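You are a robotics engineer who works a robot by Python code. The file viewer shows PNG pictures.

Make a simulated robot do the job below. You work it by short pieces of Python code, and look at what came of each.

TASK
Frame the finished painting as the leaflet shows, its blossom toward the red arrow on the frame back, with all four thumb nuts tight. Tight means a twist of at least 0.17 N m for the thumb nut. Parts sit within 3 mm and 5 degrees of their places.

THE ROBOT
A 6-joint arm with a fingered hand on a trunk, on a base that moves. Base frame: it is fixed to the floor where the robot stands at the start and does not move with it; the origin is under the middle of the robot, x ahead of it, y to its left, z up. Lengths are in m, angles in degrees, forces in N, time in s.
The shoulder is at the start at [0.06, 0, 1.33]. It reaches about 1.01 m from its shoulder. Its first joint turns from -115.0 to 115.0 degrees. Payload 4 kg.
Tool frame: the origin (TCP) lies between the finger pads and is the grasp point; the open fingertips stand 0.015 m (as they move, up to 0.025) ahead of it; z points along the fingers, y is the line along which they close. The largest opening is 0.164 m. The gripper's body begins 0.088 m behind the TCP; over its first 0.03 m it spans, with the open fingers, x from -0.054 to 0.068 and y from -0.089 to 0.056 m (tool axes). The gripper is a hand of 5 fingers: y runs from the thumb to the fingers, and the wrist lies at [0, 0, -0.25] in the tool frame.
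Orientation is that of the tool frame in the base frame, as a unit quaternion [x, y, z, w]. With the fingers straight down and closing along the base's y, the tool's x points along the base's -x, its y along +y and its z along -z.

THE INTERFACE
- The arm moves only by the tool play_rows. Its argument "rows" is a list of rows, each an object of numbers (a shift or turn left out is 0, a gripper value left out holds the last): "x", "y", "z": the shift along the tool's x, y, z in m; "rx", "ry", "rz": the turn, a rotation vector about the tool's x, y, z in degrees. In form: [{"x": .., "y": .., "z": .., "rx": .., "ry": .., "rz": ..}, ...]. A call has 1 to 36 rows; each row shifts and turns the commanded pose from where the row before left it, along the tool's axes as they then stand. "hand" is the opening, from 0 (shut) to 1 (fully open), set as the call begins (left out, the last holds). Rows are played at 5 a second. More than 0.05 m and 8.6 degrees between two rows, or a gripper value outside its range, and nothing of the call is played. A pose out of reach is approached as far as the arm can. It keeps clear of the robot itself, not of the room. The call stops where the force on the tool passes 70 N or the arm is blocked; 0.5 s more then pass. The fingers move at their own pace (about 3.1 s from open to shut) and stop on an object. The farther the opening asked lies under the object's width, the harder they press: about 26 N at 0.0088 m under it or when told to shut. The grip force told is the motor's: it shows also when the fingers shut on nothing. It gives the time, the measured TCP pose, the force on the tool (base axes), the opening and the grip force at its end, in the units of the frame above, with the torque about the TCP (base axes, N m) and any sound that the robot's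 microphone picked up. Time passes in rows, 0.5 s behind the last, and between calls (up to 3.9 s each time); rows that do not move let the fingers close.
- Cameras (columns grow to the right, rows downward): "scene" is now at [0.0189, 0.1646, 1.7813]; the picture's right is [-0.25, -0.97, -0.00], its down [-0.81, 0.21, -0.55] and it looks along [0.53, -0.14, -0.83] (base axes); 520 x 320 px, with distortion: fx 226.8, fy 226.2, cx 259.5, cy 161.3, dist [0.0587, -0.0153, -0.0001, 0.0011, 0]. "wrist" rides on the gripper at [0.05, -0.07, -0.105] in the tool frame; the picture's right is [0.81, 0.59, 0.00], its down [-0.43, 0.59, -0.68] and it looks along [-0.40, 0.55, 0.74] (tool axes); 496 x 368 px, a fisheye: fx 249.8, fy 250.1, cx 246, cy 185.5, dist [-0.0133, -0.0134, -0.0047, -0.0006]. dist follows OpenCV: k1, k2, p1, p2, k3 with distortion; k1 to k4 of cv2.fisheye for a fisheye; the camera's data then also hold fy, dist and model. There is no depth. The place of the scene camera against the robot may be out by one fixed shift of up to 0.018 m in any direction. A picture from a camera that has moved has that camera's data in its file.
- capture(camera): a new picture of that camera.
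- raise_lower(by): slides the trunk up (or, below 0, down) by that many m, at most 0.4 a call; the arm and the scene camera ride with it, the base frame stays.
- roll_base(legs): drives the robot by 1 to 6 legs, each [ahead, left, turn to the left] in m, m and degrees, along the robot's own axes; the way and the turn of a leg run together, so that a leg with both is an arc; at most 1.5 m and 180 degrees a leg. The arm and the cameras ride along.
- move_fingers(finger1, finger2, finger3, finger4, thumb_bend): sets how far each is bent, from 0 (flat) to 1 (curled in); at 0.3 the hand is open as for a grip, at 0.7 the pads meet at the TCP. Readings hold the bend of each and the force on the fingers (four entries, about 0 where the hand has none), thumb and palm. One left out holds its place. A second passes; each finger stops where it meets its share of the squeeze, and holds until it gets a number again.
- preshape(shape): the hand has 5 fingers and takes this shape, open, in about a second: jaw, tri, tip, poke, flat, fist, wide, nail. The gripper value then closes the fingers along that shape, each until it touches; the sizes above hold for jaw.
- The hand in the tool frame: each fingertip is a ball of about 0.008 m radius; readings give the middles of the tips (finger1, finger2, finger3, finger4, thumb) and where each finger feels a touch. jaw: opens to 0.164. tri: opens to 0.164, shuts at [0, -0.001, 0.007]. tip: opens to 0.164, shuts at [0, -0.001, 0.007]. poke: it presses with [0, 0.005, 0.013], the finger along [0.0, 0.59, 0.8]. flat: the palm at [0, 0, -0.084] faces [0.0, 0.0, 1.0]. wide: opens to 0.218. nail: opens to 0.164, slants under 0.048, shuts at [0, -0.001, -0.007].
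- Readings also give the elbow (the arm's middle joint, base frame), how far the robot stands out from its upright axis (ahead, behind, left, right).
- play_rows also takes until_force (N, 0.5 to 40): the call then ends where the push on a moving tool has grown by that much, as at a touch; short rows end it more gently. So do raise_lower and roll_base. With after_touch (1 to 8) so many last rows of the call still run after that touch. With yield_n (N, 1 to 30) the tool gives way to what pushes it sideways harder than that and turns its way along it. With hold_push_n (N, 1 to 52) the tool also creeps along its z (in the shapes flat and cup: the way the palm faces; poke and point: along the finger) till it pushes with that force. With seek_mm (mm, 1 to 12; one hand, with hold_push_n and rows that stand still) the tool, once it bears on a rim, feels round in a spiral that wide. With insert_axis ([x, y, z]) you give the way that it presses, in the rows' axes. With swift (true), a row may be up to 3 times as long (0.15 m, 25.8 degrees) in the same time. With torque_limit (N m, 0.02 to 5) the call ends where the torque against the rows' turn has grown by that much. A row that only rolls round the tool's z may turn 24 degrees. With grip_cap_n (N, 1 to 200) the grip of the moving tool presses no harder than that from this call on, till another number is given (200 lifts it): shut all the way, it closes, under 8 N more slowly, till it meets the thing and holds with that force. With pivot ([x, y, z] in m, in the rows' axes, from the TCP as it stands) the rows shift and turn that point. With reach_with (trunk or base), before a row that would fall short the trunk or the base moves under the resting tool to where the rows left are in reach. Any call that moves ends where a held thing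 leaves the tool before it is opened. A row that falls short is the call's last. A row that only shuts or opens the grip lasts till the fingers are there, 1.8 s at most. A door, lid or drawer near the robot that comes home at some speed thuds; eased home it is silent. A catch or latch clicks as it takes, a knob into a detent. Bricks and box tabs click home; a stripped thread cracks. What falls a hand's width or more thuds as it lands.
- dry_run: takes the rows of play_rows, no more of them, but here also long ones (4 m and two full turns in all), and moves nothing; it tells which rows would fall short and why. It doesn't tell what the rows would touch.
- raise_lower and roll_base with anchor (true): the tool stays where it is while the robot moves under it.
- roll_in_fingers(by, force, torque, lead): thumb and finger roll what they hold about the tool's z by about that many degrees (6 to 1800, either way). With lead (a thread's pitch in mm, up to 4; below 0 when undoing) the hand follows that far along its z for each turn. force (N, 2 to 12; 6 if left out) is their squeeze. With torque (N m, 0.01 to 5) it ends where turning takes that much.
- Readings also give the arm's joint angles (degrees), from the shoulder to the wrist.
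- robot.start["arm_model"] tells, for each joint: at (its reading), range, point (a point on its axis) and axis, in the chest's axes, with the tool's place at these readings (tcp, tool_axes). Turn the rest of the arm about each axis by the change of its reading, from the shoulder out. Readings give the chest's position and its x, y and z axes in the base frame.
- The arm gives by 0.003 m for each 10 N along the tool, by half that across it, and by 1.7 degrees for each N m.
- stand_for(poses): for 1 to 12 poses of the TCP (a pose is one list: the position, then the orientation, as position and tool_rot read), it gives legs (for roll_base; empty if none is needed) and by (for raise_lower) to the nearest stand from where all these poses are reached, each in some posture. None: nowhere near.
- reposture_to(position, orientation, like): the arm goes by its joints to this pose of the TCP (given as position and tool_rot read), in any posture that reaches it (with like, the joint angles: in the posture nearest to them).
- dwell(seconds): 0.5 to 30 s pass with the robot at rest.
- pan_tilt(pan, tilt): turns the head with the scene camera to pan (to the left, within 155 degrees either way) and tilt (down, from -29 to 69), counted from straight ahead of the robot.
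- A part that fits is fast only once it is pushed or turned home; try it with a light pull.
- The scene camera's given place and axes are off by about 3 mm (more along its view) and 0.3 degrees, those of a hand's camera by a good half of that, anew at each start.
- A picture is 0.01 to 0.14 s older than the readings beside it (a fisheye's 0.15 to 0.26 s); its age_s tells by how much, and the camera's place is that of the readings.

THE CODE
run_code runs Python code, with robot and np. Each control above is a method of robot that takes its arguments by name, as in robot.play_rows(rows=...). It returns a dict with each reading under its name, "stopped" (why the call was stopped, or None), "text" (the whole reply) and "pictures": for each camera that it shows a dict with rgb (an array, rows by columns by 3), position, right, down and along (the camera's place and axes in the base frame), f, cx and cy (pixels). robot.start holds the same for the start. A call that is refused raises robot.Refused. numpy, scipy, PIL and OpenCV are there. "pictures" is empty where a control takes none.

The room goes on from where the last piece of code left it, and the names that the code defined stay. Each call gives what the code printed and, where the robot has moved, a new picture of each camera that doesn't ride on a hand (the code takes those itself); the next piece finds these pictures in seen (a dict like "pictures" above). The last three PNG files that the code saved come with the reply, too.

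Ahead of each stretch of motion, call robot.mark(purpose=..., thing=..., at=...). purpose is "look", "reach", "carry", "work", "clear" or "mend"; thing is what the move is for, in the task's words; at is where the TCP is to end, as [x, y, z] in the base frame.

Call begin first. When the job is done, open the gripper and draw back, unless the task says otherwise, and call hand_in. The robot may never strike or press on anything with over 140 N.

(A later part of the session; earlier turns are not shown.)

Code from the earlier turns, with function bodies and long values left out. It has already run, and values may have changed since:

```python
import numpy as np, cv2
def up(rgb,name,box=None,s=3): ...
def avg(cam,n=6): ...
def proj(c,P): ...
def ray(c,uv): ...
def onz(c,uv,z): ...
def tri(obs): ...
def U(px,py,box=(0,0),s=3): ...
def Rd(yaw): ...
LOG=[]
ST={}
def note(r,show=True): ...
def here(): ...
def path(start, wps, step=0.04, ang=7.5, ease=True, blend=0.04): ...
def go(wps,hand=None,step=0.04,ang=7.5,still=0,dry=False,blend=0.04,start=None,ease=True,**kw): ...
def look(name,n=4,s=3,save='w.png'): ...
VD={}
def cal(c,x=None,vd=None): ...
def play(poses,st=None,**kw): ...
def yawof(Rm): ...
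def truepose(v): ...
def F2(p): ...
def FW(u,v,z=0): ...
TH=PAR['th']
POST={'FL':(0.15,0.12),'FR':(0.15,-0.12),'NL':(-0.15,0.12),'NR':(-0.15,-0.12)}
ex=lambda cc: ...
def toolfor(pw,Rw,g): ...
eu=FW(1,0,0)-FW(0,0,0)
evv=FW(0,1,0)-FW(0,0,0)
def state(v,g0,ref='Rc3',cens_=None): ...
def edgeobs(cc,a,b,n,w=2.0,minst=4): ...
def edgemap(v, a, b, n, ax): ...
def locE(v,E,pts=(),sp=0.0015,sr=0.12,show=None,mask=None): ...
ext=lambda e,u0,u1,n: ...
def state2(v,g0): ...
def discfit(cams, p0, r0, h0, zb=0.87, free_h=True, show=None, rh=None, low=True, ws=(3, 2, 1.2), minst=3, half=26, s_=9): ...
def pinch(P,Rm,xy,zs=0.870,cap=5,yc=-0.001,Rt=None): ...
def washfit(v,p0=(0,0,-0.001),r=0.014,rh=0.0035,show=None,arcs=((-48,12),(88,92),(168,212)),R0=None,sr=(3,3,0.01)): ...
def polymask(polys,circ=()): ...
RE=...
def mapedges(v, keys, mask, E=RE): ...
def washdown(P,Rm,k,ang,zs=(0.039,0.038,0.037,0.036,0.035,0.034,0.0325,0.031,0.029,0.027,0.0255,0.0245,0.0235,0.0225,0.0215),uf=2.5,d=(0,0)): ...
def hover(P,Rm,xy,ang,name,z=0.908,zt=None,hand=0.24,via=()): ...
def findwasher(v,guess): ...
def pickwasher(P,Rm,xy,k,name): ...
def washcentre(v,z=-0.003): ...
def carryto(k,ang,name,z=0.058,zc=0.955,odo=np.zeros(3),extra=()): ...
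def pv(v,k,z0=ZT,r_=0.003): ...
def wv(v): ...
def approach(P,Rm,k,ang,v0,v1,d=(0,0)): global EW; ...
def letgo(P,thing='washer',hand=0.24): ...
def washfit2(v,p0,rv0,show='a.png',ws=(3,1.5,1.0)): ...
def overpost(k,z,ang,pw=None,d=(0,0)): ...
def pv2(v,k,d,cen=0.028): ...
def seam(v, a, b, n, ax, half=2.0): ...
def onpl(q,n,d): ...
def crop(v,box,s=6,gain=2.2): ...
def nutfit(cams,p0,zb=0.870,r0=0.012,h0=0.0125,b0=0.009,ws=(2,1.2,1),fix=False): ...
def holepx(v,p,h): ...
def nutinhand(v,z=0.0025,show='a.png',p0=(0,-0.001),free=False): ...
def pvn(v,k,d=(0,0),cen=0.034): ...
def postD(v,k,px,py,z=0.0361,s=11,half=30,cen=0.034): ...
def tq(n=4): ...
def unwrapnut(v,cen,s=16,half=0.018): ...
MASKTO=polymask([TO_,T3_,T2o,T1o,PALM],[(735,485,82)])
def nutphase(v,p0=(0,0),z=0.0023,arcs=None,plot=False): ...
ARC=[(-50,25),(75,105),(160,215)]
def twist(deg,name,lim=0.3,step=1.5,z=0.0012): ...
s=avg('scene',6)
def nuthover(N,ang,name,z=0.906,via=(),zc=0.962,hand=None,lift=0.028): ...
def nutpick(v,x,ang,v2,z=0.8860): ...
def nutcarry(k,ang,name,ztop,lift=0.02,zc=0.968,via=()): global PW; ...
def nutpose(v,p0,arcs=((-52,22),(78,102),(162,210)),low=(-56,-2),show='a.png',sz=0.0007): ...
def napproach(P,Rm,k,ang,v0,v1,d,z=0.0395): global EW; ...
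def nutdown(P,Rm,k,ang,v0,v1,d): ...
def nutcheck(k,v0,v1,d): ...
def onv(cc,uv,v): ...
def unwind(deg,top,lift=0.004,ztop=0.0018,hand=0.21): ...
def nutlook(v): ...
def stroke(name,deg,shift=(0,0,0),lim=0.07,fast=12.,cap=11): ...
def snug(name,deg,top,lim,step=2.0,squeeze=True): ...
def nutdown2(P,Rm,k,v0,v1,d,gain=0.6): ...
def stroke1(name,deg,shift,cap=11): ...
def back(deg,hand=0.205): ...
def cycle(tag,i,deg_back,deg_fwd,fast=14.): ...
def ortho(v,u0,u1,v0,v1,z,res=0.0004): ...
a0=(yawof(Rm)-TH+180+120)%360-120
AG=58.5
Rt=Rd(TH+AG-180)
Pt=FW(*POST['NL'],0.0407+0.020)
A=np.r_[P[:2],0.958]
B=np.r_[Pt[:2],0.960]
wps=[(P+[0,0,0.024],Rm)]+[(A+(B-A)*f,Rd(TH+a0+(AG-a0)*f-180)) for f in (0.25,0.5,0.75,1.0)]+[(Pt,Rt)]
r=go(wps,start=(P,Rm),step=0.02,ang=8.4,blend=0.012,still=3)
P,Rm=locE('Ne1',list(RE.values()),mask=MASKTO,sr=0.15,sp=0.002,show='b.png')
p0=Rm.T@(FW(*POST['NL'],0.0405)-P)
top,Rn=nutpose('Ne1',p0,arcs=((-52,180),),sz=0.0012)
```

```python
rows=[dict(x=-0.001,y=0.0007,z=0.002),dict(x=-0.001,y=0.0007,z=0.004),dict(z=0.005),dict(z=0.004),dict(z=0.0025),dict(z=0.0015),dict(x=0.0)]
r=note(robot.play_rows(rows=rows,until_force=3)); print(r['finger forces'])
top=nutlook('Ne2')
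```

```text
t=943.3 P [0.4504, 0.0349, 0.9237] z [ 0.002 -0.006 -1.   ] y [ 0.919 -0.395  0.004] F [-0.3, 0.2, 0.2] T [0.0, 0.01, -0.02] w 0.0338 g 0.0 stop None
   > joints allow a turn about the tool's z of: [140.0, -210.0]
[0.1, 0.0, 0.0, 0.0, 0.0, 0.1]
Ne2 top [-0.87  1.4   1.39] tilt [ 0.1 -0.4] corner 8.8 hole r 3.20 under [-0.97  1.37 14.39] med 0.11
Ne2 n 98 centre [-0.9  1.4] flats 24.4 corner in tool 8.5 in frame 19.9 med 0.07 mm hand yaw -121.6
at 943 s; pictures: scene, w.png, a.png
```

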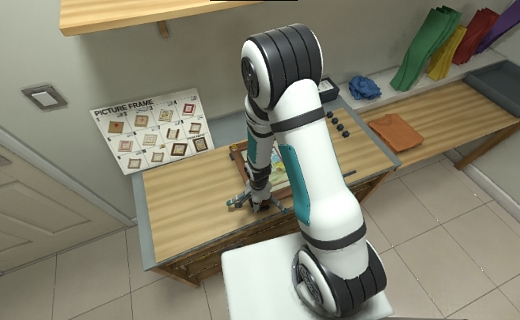

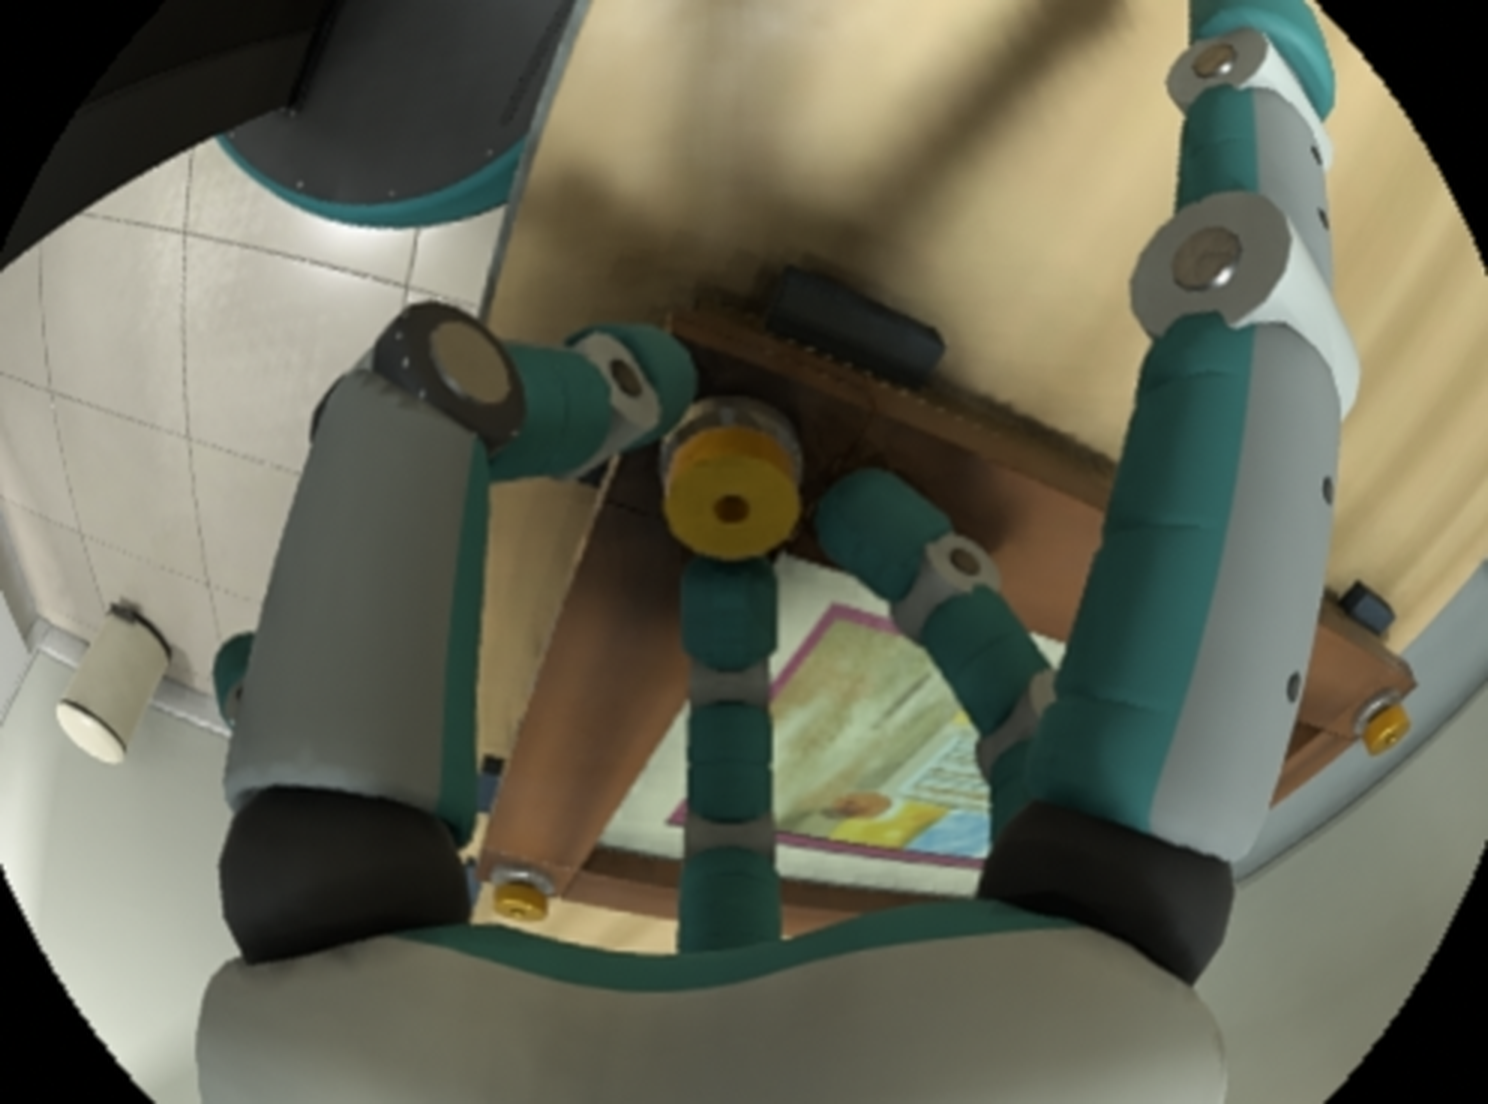

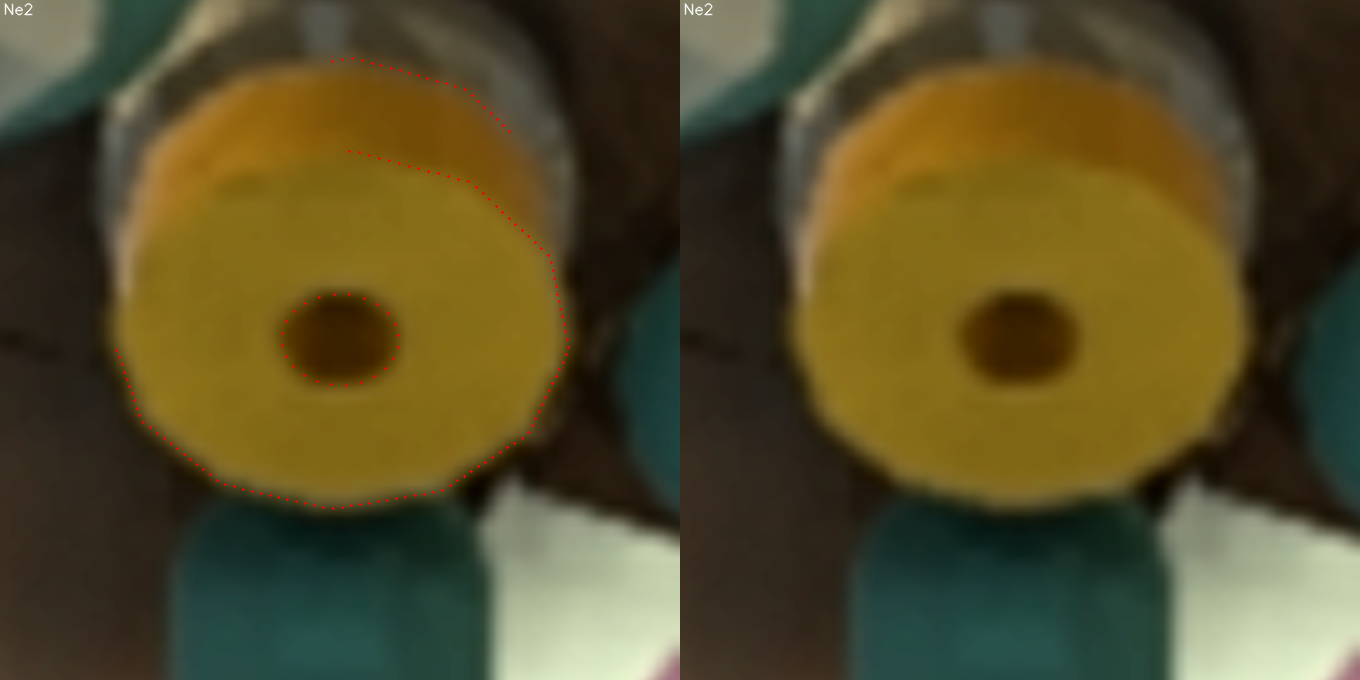

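```python
robot.mark(purpose='work',thing='thumb nut',at=[float(a) for a in ST['position']])
r=note(robot.play_rows(rows=[dict(x=-0.0003,y=0.0004),dict(x=0.0),dict(x=0.0)],hand=0.0,grip_cap_n=11)); print(r['finger forces'],r['fingertips'])
r,top=snug('Ne3',24,np.array([-0.0006,0.001,0.0014]),0.25)
nutphase('Ne3',top[:2],z=top[2],arcs=ARC)
```

```text
t=944.8 P [0.4483, 0.0339, 0.9236] z [ 0.002 -0.006 -1.   ] y [ 0.919 -0.395  0.004] F [-0.2, -0.3, -0.7] T [0.05, -0.01, 0.02] w 0.019 g 10.3 stop None
   > mean force: [0.9, -0.92, -0.03]
   > touch: [-, [0.0063, 0.011, 0.0065], [-0.0053, 0.0083, 0.0075], -, [-0.0005, -0.0111, 0.005]]
   > joints allow a turn about the tool's z of: [140.0, -210.0]
[0.1, 5.4, 5.5, 0.0, 8.1, 0.1] [[0.1001, -0.032, -0.0003], [0.01, 0.0148, 0.0069], [-0.0095, 0.0135, 0.0071], [-0.103, -0.0336, -0.0026], [0.0003, -0.016, 0.006]]
t=945.5 P [0.4482, 0.0341, 0.9233] z [ 0.002 -0.006 -1.   ] y [ 0.919 -0.395  0.004] F [-0.1, 0.0, 1.1] T [0.0, -0.02, -0.04] w 0.0189 g 25.7 stop None
   > mean force: [0.93, -0.08, -0.27]
   > touch: [-, [0.0068, 0.0112, 0.0058], [-0.0058, 0.0085, 0.0058], -, [0.0002, -0.0105, 0.0058]]
   > joints allow a turn about the tool's z of: [140.0, -210.0]
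[0.0, 14.3, 13.8, 0.0, 21.9, 0.0] [[0.0985, -0.0319, 0.0004], [0.011, 0.014, 0.0061], [-0.0098, 0.0129, 0.0054], [-0.0964, -0.0321, 0.0019], [0.0005, -0.0161, 0.0059]]
t=948.2 P [0.448, 0.0342, 0.9231] z [-0.002 -0.001 -1.   ] y [ 0.801 -0.599 -0.001] F [-1.5, -1.6, -0.3] T [0.03, -0.03, 0.26] w 0.0197 g 25.4 stop stopped in row 8: the torque grew by the amount asked; the commanded pose is now the measured one
   > touch: [-, [0.0089, 0.0115, 0.007], [-0.0052, 0.0097, 0.0064], -, [0.0007, -0.0114, 0.0048]]
   > joints allow a turn about the tool's z of: [130.0, -220.0]
   > stopped in row 8: the torque grew by the amount asked; the commanded pose is now the measured one
[0.0, 19.7, 15.2, 0.1, 25.5, 0.1] [[0.0876, -0.0291, 0.0051], [0.0128, 0.0129, 0.0065], [-0.0065, 0.0135, 0.0055], [-0.0897, -0.0291, 0.0048], [0.0001, -0.0161, 0.0048]] turned 13.51120260629662
Ne3 top [ 1.7   0.39 -0.25] tilt [-0.2  0.3] corner 27.1 hole r 3.22 under [ 1.77  0.43 12.75] med 0.10
Ne3 n 81 centre [1.7 0.5] flats 24.4 corner in tool 26.2 in frame 18.6 med 0.06 mm hand yaw -135.2
at 948 s; pictures: scene, w.png, a.png
```

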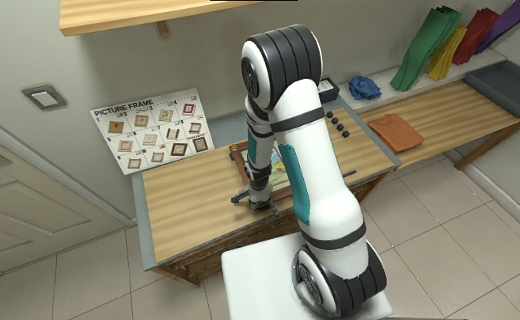

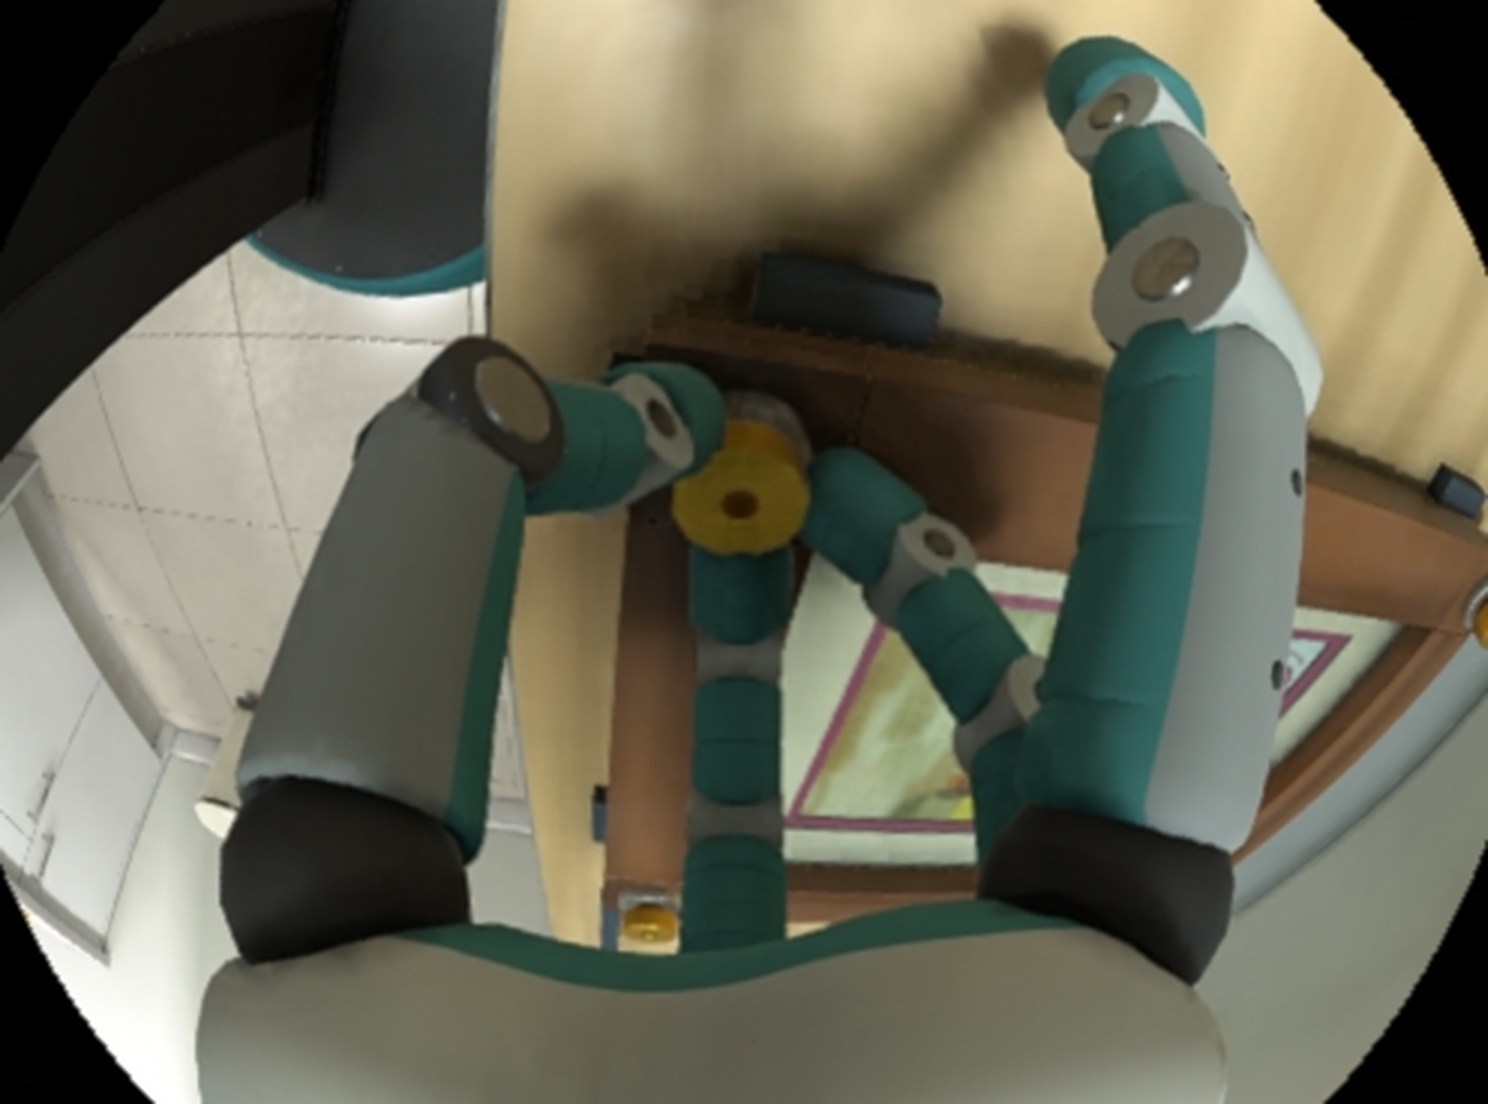

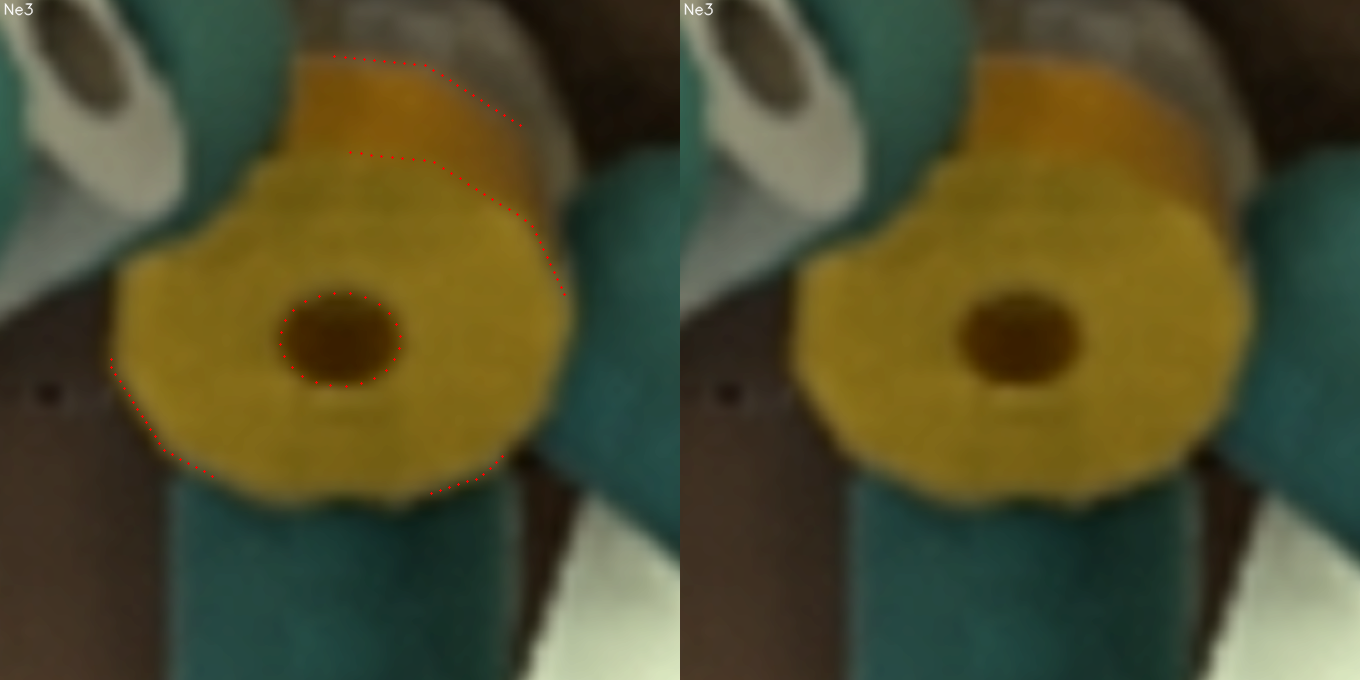

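```python
import inspect
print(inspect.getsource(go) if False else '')
p,R=here() if isinstance(here(),tuple) else (None,None)
print(p)
robot.mark(purpose='clear',thing='thumb nut',at=[0.448,0.034,0.985])
r=robot.play_rows(rows=[dict(x=0.0)]*2,hand=0.21)
print(r['text'][:900])
r=robot.play_rows(rows=[dict(z=-0.012),dict(z=-0.02),dict(z=-0.03)])
print(r['text'][:1500])
```

```text
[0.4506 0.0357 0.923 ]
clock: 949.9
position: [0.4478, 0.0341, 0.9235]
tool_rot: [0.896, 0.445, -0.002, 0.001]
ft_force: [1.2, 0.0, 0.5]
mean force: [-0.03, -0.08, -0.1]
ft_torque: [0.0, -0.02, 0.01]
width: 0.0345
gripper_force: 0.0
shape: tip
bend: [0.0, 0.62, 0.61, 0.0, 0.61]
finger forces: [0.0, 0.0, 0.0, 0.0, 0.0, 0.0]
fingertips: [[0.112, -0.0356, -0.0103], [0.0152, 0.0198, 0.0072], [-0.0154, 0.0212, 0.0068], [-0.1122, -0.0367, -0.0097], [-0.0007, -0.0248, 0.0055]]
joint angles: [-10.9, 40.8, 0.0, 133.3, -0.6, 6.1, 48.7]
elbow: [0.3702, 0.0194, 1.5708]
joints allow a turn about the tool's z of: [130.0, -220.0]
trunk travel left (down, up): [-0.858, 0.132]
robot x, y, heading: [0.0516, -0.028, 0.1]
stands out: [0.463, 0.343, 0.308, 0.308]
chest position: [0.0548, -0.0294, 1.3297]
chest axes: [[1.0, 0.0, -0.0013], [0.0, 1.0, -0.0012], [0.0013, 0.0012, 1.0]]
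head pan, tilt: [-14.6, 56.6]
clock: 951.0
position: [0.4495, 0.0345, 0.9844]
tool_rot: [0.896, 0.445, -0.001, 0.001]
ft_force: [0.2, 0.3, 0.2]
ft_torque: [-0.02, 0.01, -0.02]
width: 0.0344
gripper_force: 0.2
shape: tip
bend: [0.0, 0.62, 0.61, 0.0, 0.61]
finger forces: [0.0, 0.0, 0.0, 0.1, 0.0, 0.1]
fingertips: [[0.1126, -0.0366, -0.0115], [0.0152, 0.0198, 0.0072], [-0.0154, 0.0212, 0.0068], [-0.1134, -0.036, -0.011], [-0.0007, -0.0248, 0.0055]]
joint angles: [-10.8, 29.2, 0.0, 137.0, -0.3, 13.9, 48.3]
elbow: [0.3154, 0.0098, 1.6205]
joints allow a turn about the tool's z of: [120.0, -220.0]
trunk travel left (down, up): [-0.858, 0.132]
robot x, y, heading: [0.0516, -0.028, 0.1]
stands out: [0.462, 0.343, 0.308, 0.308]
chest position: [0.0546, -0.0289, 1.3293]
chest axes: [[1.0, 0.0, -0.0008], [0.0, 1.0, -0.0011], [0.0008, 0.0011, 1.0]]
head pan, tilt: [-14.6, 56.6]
at 951 s; pictures: scene
```

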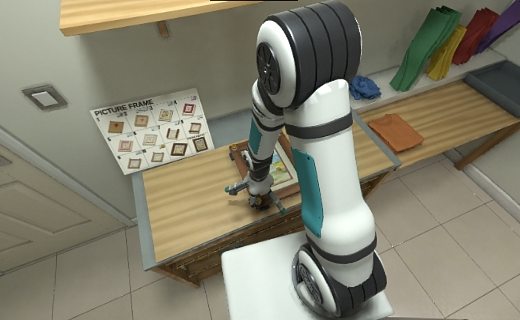

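```python
import inspect
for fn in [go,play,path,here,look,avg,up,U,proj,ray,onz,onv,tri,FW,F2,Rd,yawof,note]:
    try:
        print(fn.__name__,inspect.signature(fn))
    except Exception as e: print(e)
S2=avg('scene',6)
print(type(S2), S2.keys() if isinstance(S2,dict) else None)
up(S2['rgb'],'a.png',(75,70,235,200),7)
print(S2['position'],S2['along'])
```

```text
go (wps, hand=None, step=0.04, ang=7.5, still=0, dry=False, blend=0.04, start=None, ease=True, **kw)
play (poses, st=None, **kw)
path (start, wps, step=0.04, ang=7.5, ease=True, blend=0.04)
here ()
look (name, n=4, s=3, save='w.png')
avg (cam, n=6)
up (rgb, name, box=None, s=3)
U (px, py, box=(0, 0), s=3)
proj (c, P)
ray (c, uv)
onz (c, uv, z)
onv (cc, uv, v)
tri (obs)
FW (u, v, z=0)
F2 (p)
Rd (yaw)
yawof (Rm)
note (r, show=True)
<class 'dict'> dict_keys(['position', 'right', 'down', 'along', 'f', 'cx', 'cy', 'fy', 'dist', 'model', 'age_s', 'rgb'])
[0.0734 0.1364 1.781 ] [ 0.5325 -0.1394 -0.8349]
at 951 s; pictures: a.png
```

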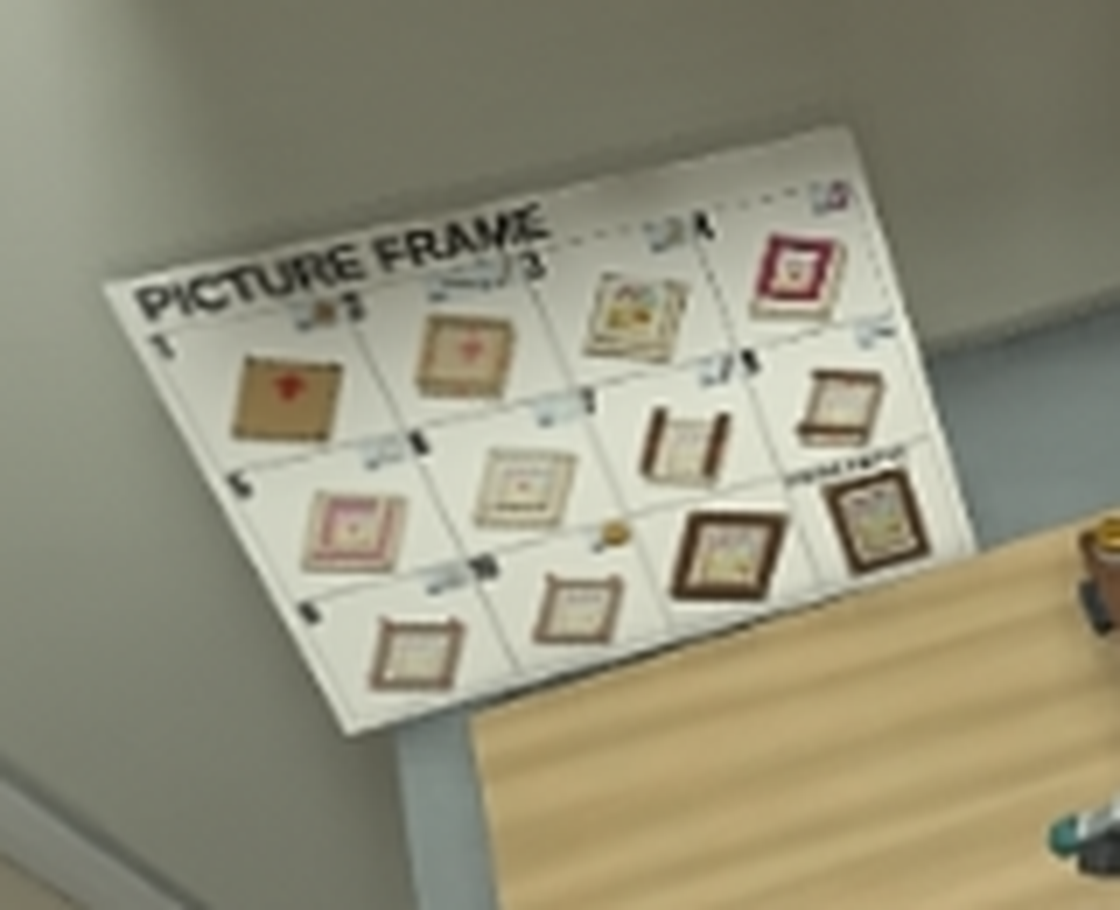

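```python
box=(75,70)
def onplane(c,uv,p0,n):
    d=ray(c,uv)
    if isinstance(d,tuple): o,d=d
    else: o=np.array(c['position'])
    t=((p0-o)@n)/(d@n); return o+t*d
try:
    cS=cal(S2)
except Exception as e:
    print('cal err',e); cS=S2
print(cS['position'],S2['position'])
for nm,pt in [('BL now',(348,736)),('BL was',(435,717)),('BR now',(982,553)),('bench left',(397,728)),('bench left2',(418,905)),('board corner',(470,715))]:
    for z in (0.86,0.87):
        P=onz(cS,U(pt[0],pt[1],box,7),z)
        print(nm,z,np.round(F2(P),4))
up(s['rgb'],'b.png',(75,70,235,200),7)
```

```text
[0.0762 0.1257 1.7772] [0.0734 0.1364 1.781 ]
BL now 0.86 [ 0.2299  0.6268 -0.0226]
BL now 0.87 [ 0.2219  0.6229 -0.0126]
BL was 0.86 [ 0.2233  0.5739 -0.0226]
BL was 0.87 [ 0.2154  0.5705 -0.0126]
BR now 0.86 [ 0.2162  0.2018 -0.0226]
BR now 0.87 [ 0.2083  0.2025 -0.0126]
bench left 0.86 [ 0.2241  0.5974 -0.0226]
bench left 0.87 [ 0.2161  0.5937 -0.0126]
bench left2 0.86 [ 0.0867  0.5982 -0.0226]
bench left2 0.87 [ 0.0802  0.5946 -0.0126]
board corner 0.86 [ 0.2161  0.5528 -0.0226]
board corner 0.87 [ 0.2082  0.5496 -0.0126]
at 951 s; pictures: b.png
```

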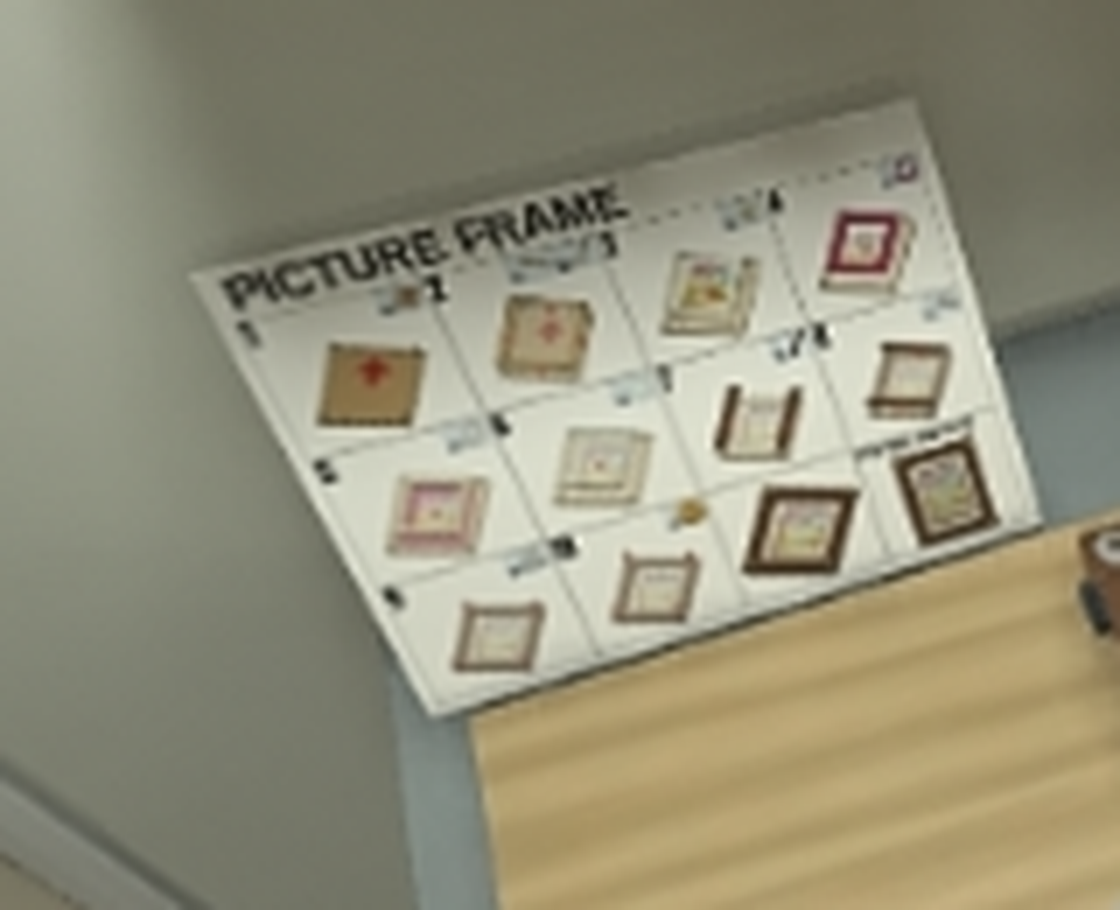

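```python
print(robot.start['text'][:1500] if 'text' in robot.start else robot.start.keys())
eu3=np.array([eu[0],eu[1],0.]) if len(eu)==2 else np.array(eu); ev3=np.array([evv[0],evv[1],0.]) if len(evv)==2 else np.array(evv)
pw=FW(0.395,0,0)
for nm,uv in [('switch c',(45,97)),('switch r',(67,105)),('switch l',(22,92)),('door frame',(0,122)),('door frame2',(100,198)),('door frame3',(135,222))]:
    P=onplane(cS,uv,pw,eu3); print(nm,np.round(F2(P),3),np.round(P,3))
for nm,uv,z in [('bench FL corner',(144,270),0.86),('bench FR',(401,163),0.86),('leg foot',(196,286),0.0),('wall foot',(135,226),0),('wall foot2',(0,272),0)]:
    P=onz(cS,uv,z); print(nm,np.round(F2(P),3),np.round(P,3))
up(S2['rgb'],'a.png',(0,160,280,320),4)
```

```text
clock: 0.0
position: [0.3341, -0.3552, 1.1394]
tool_rot: [0.0, 1.0, 0.0, 0.0]
ft_force: [0.8, -0.6, -0.5]
ft_torque: [0.0, -0.01, 0.0]
width: 0.1638
gripper_force: 0.0
shape: jaw
bend: [0.3, 0.3, 0.3, 0.3, 0.3]
finger forces: [0.0, 0.0, 0.0, 0.0, 0.0, 0.0]
fingertips: [[0.0848, -0.0283, 0.0079], [0.0528, 0.0727, 0.0066], [-0.0531, 0.0729, 0.0074], [-0.0849, -0.0278, 0.0071], [0.0002, -0.0898, 0.0074]]
joint angles: [52.3, 17.0, 0.0, 119.2, 0.0, 43.8, -142.3]
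elbow: [0.1443, -0.1145, 1.6533]
trunk travel left (down, up): [-0.858, 0.132]
robot x, y, heading: [0.0023, 0.0014, 0.0]
stands out: [0.431, 0.308, 0.308, 0.454]
chest position: [0.0017, -0.0007, 1.3295]
chest axes: [[1.0, 0.0, -0.0006], [0.0, 1.0, 0.0004], [0.0006, -0.0004, 1.0]]
head pan, tilt: [-14.6, 56.6]
switch c [0.395 0.712 0.324] [0.904 0.7   1.206]
switch r [0.395 0.675 0.274] [0.91  0.663 1.157]
switch l [0.395 0.756 0.358] [0.898 0.743 1.241]
door frame [0.395 0.89  0.267] [0.879 0.876 1.149]
door frame2 [ 0.395  0.906 -0.369] [0.877 0.892 0.514]
door frame3 [ 0.395  0.899 -0.806] [0.878 0.885 0.077]
bench FL corner [-0.218  0.594 -0.023] [0.315 0.495 0.86 ]
bench FR [-0.211 -0.591 -0.023] [ 0.492 -0.676  0.86 ]
leg foot [-0.187  0.595 -0.883] [0.345 0.5   0.   ]
wall foot [ 0.403  0.931 -0.883] [0.881 0.917 0.   ]
wall foot2 [ 0.433  1.793 -0.883] [0.787 1.775 0.   ]
at 951 s; pictures: a.png
```

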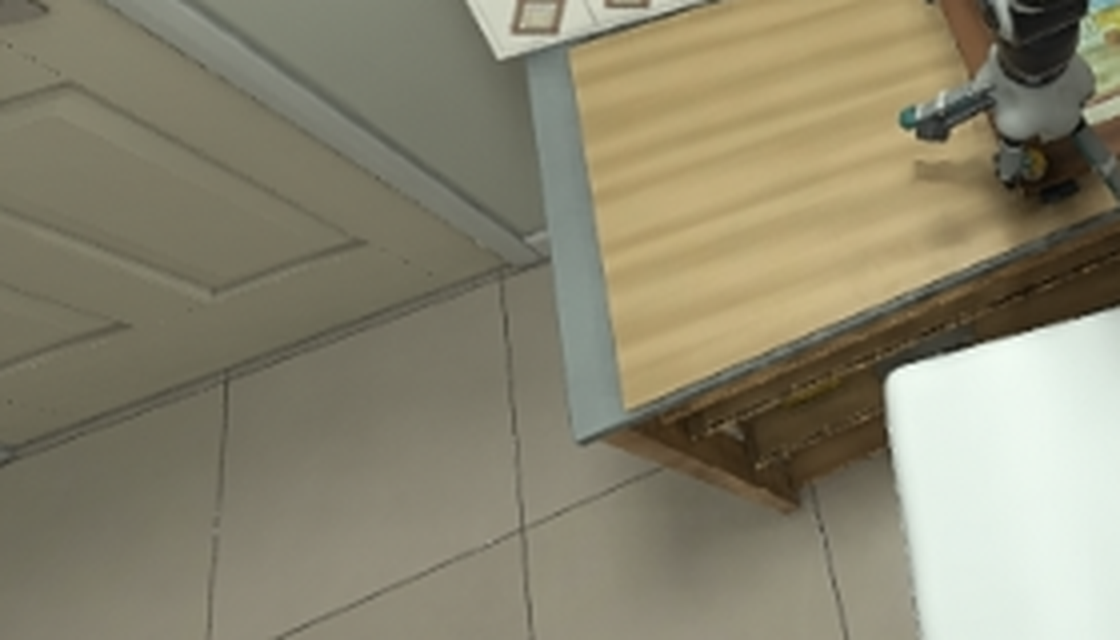

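```python
from scipy.spatial.transform import Rotation as Rot
ez3=np.array([0,0,1.])
zt=0.75*eu3-0.45*ev3-0.48*ez3; zt/=np.linalg.norm(zt)
yt=-ev3-(-ev3@zt)*zt; yt/=np.linalg.norm(yt); xt=np.cross(yt,zt)
RP=np.column_stack([xt,yt,zt]); qP=Rot.from_matrix(RP).as_quat()
def WP(u,v,zw): 
    p=FW(u,v,0); p[2]=zw; return p
poses=[list(WP(0.305,0.67,0.955))+list(qP),list(WP(0.305,0.585,0.955))+list(qP)]
r=robot.stand_for(poses=poses); print(r['text'])
robot.mark(purpose='look',thing='floor to the left, on the way to the leaflet stand',at=[0.4495,0.0345,0.9844])
r=robot.pan_tilt(pan=65,tilt=62)
print(r['stopped'])
```

```text
legs: [[-0.075, 0.6, 0.0]]
by: -0.2
None
at 953 s; pictures: scene
```

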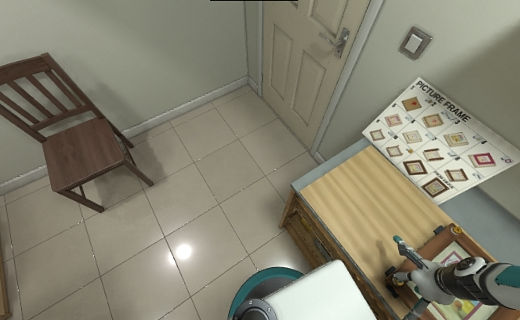

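```python
c=seen['scene']
for nm,uv in [('chair leg1',(152,184)),('chair leg2',(101,210)),('bench leg',(281,226)),('base rim',(252,278))]:
    P=onz(c,uv,0.0); print(nm,np.round(P,3),np.round(F2(P),3))
# emulate the stand by shifting the target the opposite way
def dry_to(p,Rm):
    p0,R0=here()
    d=R0.T@(p-p0); rv=Rot.from_matrix(R0.T@Rm).as_rotvec(degrees=True)
    return robot.dry_run(rows=[dict(x=d[0],y=d[1],z=d[2],rx=rv[0],ry=rv[1],rz=rv[2])])['text']
for sh in [(-0.085,0.50,0),(-0.09,0.55,0),(-0.09,0.55,-0.1),(-0.1,0.6,-0.1)]:
    for v in (0.67,0.585):
        print(sh,v,dry_to(WP(0.305,v,0.955)-np.array(sh),RP)[:300])
```

```text
chair leg1 [-0.476  1.261  0.   ] [-0.891  1.465 -0.883]
chair leg2 [-0.875  1.209  0.   ] [-1.293  1.472 -0.883]
bench leg [ 0.336  0.497 -0.   ] [-0.197  0.593 -0.883]
base rim [-0.008  0.273  0.   ] [-0.569  0.421 -0.883]
(-0.085, 0.5, 0) 0.67 would fall short: row 1 (row 1: joint 6 at its end (1 is at the shoulder); short by 0.305 m and 55.0 degrees; another posture of the arm reaches the last pose; with reach_with the robot looks for a place from which the rows are in reach)
fingertips at the last pose, as now bent (base frame): [[0.968
(-0.085, 0.5, 0) 0.585 would fall short: row 1 (row 1: joint 6 at its end (1 is at the shoulder); short by 0.318 m and 57.0 degrees; another posture of the arm reaches the last pose; with reach_with the robot looks for a place from which the rows are in reach)
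fingertips at the last pose, as now bent (base frame): [[0.98,
(-0.09, 0.55, 0) 0.67 would fall short: row 1 (row 1: joint 6 at its end (1 is at the shoulder); short by 0.315 m and 57.0 degrees; another posture of the arm reaches the last pose; with reach_with the robot looks for a place from which the rows are in reach)
fingertips at the last pose, as now bent (base frame): [[0.973
(-0.09, 0.55, 0) 0.585 would fall short: row 1 (row 1: joint 6 at its end (1 is at the shoulder); short by 0.321 m and 57.0 degrees; another posture of the arm reaches the last pose; with reach_with the robot looks for a place from which the rows are in reach)
fingertips at the last pose, as now bent (base frame): [[0.985
(-0.09, 0.55, -0.1) 0.67 would fall short: row 1 (row 1: joint 6 at its end (1 is at the shoulder); short by 0.27 m and 49.0 degrees; another posture of the arm reaches the last pose; with reach_with the robot looks for a place from which the rows are in reach)
fingertips at the last pose, as now bent (base frame): [[0.973,
(-0.09, 0.55, -0.1) 0.585 would fall short: row 1 (row 1: joint 6 at its end (1 is at the shoulder); short by 0.275 m and 49.0 degrees; another posture of the arm reaches the last pose; with reach_with the robot looks for a place from which the rows are in reach)
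fingertips at the last pose, as now bent (base frame): [[0.985
(-0.1, 0.6, -0.1) 0.67 would fall short: row 1 (row 1: joint 6 at its end (1 is at the shoulder); short by 0.273 m and 49.0 degrees; another posture of the arm reaches the last pose; with reach_with the robot looks for a place from which the rows are in reach)
fingertips at the last pose, as now bent (base frame): [[0.983
(-0.1, 0.6, -0.1) 0.585 would fall short: row 1 (row 1: joint 6 at its end (1 is at the shoulder); short by 0.297 m and 51.0 degrees; another posture of the arm reaches the last pose; with reach_with the robot looks for a place from which the rows are in reach)
fingertips at the last pose, as now bent (base frame): [[0.995
at 953 s; pictures: scene
```

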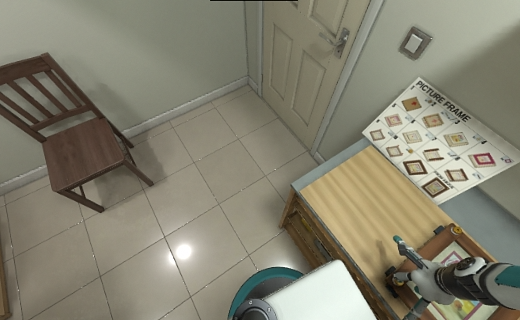

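```python
am=robot.start['arm_model']
print(am)
```

```text
{'at': [52.3, 16.98, 0.0, 119.2, -0.01, 43.81, -142.3], 'range': [[-112.0, 112.0], [-18.0, 155.0], [0.0, 0.0], [2.0, 147.0], [-164.0, 164.0], [-81.0, 81.0], [-172.0, 172.0]], 'point': [[0.0592, 0.0005, -0.0996], [0.0592, 0.0005, 0.0004], [0.078, -0.0239, 0.1016], [0.1448, -0.1104, 0.3265], [0.2168, -0.2035, 0.2602], [0.3332, -0.3541, 0.062], [0.3333, -0.3542, -0.008]], 'axis': [[0.0006, -0.0004, -1.0], [0.7913, 0.6115, 0.0002], [0.0, 0.0, 0.0], [0.7913, 0.6115, 0.0002], [0.4238, -0.5481, -0.7211], [0.7912, 0.6116, 0.0002], [0.0006, -0.0005, -1.0]], 'slides': [False, False, False, False, False, False, False], 'tcp': [0.3334, -0.3543, -0.1881], 'tool_axes': [[-1.0, 0.0, -0.0006], [0.0, 1.0, -0.0005], [0.0006, -0.0005, -1.0]]}
at 953 s; pictures: none, as the robot has not moved
```

```python
from scipy.optimize import least_squares
A0=np.array(am['at']); PT=np.array(am['point']); AX=np.array(am['axis']); T0=np.array(am['tcp']); R0m=np.array(am['tool_axes']).T
def fk(q):
    Rm=np.eye(3); t=np.zeros(3); pts=[]
    for i in range(7):
        pts.append(Rm@PT[i]+t)
        if i==2: continue
        Ri=Rot.from_rotvec(np.radians(q[i]-A0[i])*AX[i]/np.linalg.norm(AX[i])).as_matrix()
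        t=Rm@(PT[i]-Ri@PT[i])+t; Rm=Rm@Ri
    return Rm@T0+t,Rm@R0m,pts
qn=np.array([-10.8, 29.2, 0.0, 137.0, -0.3, 13.9, 48.3])
print(fk(qn)[0]+np.array([0.0546,-0.0289,1.3293]))
RG=np.array(am['range']); idx=[0,1,3,4,5,6]
def ik(p,Rm,chest,q0):
    def f(x):
        q=np.zeros(7); q[idx]=x; pp,RR,_=fk(q)
        return np.r_[(pp+chest-p)*1000,Rot.from_matrix(RR.T@Rm).as_rotvec(degrees=True)*3]
    s_=least_squares(f,np.clip(q0[idx],RG[idx,0]+.01,RG[idx,1]-.01),bounds=(RG[idx,0],RG[idx,1]))
    q=np.zeros(7); q[idx]=s_.x; return q,np.linalg.norm(s_.fun)
def RofZ(a,b,c_):
    zt=a*eu3-b*ev3-c_*ez3; zt/=np.linalg.norm(zt)
    yt=-ev3-(-ev3@zt)*zt; yt/=np.linalg.norm(yt); xt=np.cross(yt,zt)
    return np.column_stack([xt,yt,zt])
for abc in [(0.75,0.45,0.48),(0.65,0.45,0.62),(0.6,0.35,0.72)]:
  for ch in [(-0.033,0.47,1.33),(-0.04,0.53,1.33),(-0.04,0.53,1.2),(-0.04,0.53,1.1)]:
    ch=np.array(ch)
    for v in (0.67,0.585):
        q,e=ik(WP(0.305,v,0.955),RofZ(*abc),ch,np.array([-15,60,0,60,60,40,-50.]))
        print(abc,ch,v,np.round(q),round(e,1))
```

```text
[0.4479 0.0349 0.9855]
(0.75, 0.45, 0.48) [-0.033  0.47   1.33 ] 0.67 [-24.  80.   0.  60.  77. -41.  27.] 0.0
(0.75, 0.45, 0.48) [-0.033  0.47   1.33 ] 0.585 [-16.  77.   0.  65.  66. -37.  34.] 0.0
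(0.75, 0.45, 0.48) [-0.04  0.53  1.33] 0.67 [-18.  77.   0.  65.  69. -38.  33.] 0.0
(0.75, 0.45, 0.48) [-0.04  0.53  1.33] 0.585 [-11.  76.   0.  68.  58. -35.  39.] 0.0
(0.75, 0.45, 0.48) [-0.04  0.53  1.2 ] 0.67 [-18.  60.   0.  76.  76. -36.  24.] 0.0
(0.75, 0.45, 0.48) [-0.04  0.53  1.2 ] 0.585 [-11.  59.   0.  79.  66. -32.  30.] 0.0
(0.75, 0.45, 0.48) [-0.04  0.53  1.1 ] 0.67 [-18.  50.   0.  79.  86. -35.  12.] 0.0
(0.75, 0.45, 0.48) [-0.04  0.53  1.1 ] 0.585 [-11.  48.   0.  82.  78. -30.  15.] 0.0
(0.65, 0.45, 0.62) [-0.033  0.47   1.33 ] 0.67 [-23.  79.   0.  55.  99. -37.   2.] 0.0
(0.65, 0.45, 0.62) [-0.033  0.47   1.33 ] 0.585 [-16.  76.   0.  61.  90. -32.   7.] 0.0
(0.65, 0.45, 0.62) [-0.04  0.53  1.33] 0.67 [-18.  76.   0.  60.  92. -33.   6.] 0.0
(0.65, 0.45, 0.62) [-0.04  0.53  1.33] 0.585 [-11.  75.   0.  63.  83. -28.  10.] 0.0
(0.65, 0.45, 0.62) [-0.04  0.53  1.2 ] 0.67 [-18.  60.   0.  70. 101. -34.  -5.] 0.0
(0.65, 0.45, 0.62) [-0.04  0.53  1.2 ] 0.585 [-10.  59.   0.  73.  95. -28.  -4.] 0.0
(0.65, 0.45, 0.62) [-0.04  0.53  1.1 ] 0.67 [-18.  50.   0.  72. 111. -36. -18.] 0.0
(0.65, 0.45, 0.62) [-0.04  0.53  1.1 ] 0.585 [-10.  49.   0.  75. 109. -30. -20.] 0.0
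(0.6, 0.35, 0.72) [-0.033  0.47   1.33 ] 0.67 [-21.  76.   0.  56. 112. -31. -15.] 0.0
(0.6, 0.35, 0.72) [-0.033  0.47   1.33 ] 0.585 [-14.  74.   0.  61. 106. -25. -13.] 0.0
(0.6, 0.35, 0.72) [-0.04  0.53  1.33] 0.67 [-16.  74.   0.  60. 107. -26. -13.] 0.0
(0.6, 0.35, 0.72) [-0.04  0.53  1.33] 0.585 [ -8.  73.   0.  62. 103. -21. -14.] 0.0
(0.6, 0.35, 0.72) [-0.04  0.53  1.2 ] 0.67 [-16.  59.   0.  69. 119. -29. -26.] 0.0
(0.6, 0.35, 0.72) [-0.04  0.53  1.2 ] 0.585 [ -8.  58.   0.  71. 119. -24. -31.] 0.0
(0.6, 0.35, 0.72) [-0.04  0.53  1.1 ] 0.67 [-16.  50.   0.  70. 130. -34. -39.] 0.0
(0.6, 0.35, 0.72) [-0.04  0.53  1.1 ] 0.585 [ -8.  49.   0.  71. 133. -28. -46.] 0.0
at 953 s; pictures: none, as the robot has not moved
```

```python
robot.mark(purpose='mend',thing='leaflet stand, pushed aside earlier',at=[float(x) for x in WP(0.305,0.67,0.955)])
r=robot.pan_tilt(pan=0,tilt=52)
r=robot.preshape(shape='poke'); print(r['stopped'],r['fingertips'],r['bend'])
r=robot.roll_base(legs=[[-0.088,0.55,0.0]]); print(r['text'])
```

```text
None [[0.0222, -0.007, -0.0279], [0.0155, 0.0199, -0.0292], [-0.0157, 0.0209, -0.0305], [-0.024, -0.0074, -0.0301], [-0.0003, 0.0011, 0.0064]] [0.75, 0.75, 0.76, 0.76, 0.84]
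clock: 960.1
position: [0.3615, 0.5787, 0.9847]
tool_rot: [0.897, 0.443, -0.002, 0.0]
ft_force: [-0.3, -0.6, 0.6]
ft_torque: [-0.02, 0.03, -0.02]
width: 0.0001
gripper_force: 0.0
shape: poke
bend: [0.76, 0.75, 0.75, 0.75, 0.82]
finger forces: [0.0, 0.0, 0.0, 0.1, 0.0, 0.1]
fingertips: [[0.0248, -0.008, -0.0319], [0.0165, 0.0204, -0.0313], [-0.0163, 0.0219, -0.032], [-0.0259, -0.0079, -0.0316], [-0.0002, -0.0012, 0.0072]]
joint angles: [-10.6, 29.2, 0.0, 137.0, -0.2, 14.0, 48.1]
elbow: [0.2311, 0.5571, 1.6197]
trunk travel left (down, up): [-0.858, 0.132]
robot x, y, heading: [-0.0333, 0.5187, -0.5]
stands out: [0.483, 0.346, 0.308, 0.308]
chest position: [-0.0327, 0.5185, 1.3302]
chest axes: [[1.0, -0.0032, -0.0013], [0.0032, 1.0, -0.0005], [0.0013, 0.0005, 1.0]]
head pan, tilt: [0.0, 51.9]
at 960 s; pictures: scene
```

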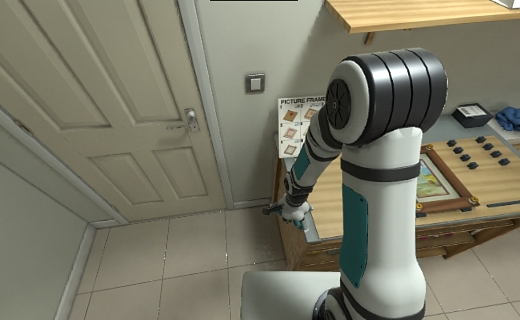

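```python
S3=avg('scene',6); c3=cal(S3)
print(S3['position'],c3['position'],F2(c3['position']))
up(S3['rgb'],'a.png',(230,65,340,215),7)
chest=np.array([-0.0327,0.5185,1.3302])
qn=np.array([-10.6, 29.2, 0.0, 137.0, -0.2, 14.0, 48.1])
RP=RofZ(0.72,0.45,0.53)
qg,e=ik(WP(0.305,0.675,0.955),RP,chest,np.array([-18,77,0,65,69,-38,33.])); print(np.round(qg,1),e)
for t in np.linspace(0,1,11):
    q=qn+(qg-qn)*t; p_,R_,pts=fk(q); p_=p_+chest
    print(round(t,1),np.round(F2(p_)[:2],3),round(p_[2],3),np.round([R_[:,2]@eu3,R_[:,2]@ev3,R_[2,2]],2),np.round(q))
```

```text
[-0.0041  0.7037  1.7879] [-0.0013  0.693   1.7841] [-0.5024  0.8353  0.9015]
[-19.9  76.4   0.   64.3  76.5 -37.   25.2] 3.273287346053734e-13
0.0 [-0.161  0.673] 0.986 [-0. -0. -1.] [-11.  29.   0. 137.  -0.  14.  48.]
0.1 [-0.088  0.688] 0.977 [ 0.13  0.03 -0.99] [-12.  34.   0. 130.   7.   9.  46.]
0.2 [-0.017  0.699] 0.971 [ 0.26  0.04 -0.96] [-12.  39.   0. 122.  15.   4.  44.]
0.3 [0.049 0.706] 0.968 [ 0.38  0.03 -0.92] [-13.  43.   0. 115.  23.  -1.  41.]
0.4 [0.11  0.709] 0.967 [ 0.5  -0.   -0.87] [-14.  48.   0. 108.  30.  -6.  39.]
0.5 [0.164 0.709] 0.967 [ 0.59 -0.05 -0.81] [-15.  53.   0. 101.  38. -11.  37.]
0.6 [0.209 0.706] 0.968 [ 0.66 -0.12 -0.74] [-16.  58.   0.  93.  46. -17.  34.]
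0.7 [0.247 0.7  ] 0.968 [ 0.71 -0.19 -0.68] [-17.  62.   0.  86.  54. -22.  32.]
0.8 [0.275 0.692] 0.966 [ 0.74 -0.27 -0.62] [-18.  67.   0.  79.  61. -27.  30.]
0.9 [0.295 0.683] 0.962 [ 0.74 -0.36 -0.57] [-19.  72.   0.  72.  69. -32.  27.]
1.0 [0.305 0.675] 0.955 [ 0.72 -0.45 -0.53] [-20.  76.   0.  64.  77. -37.  25.]
at 960 s; pictures: a.png
```

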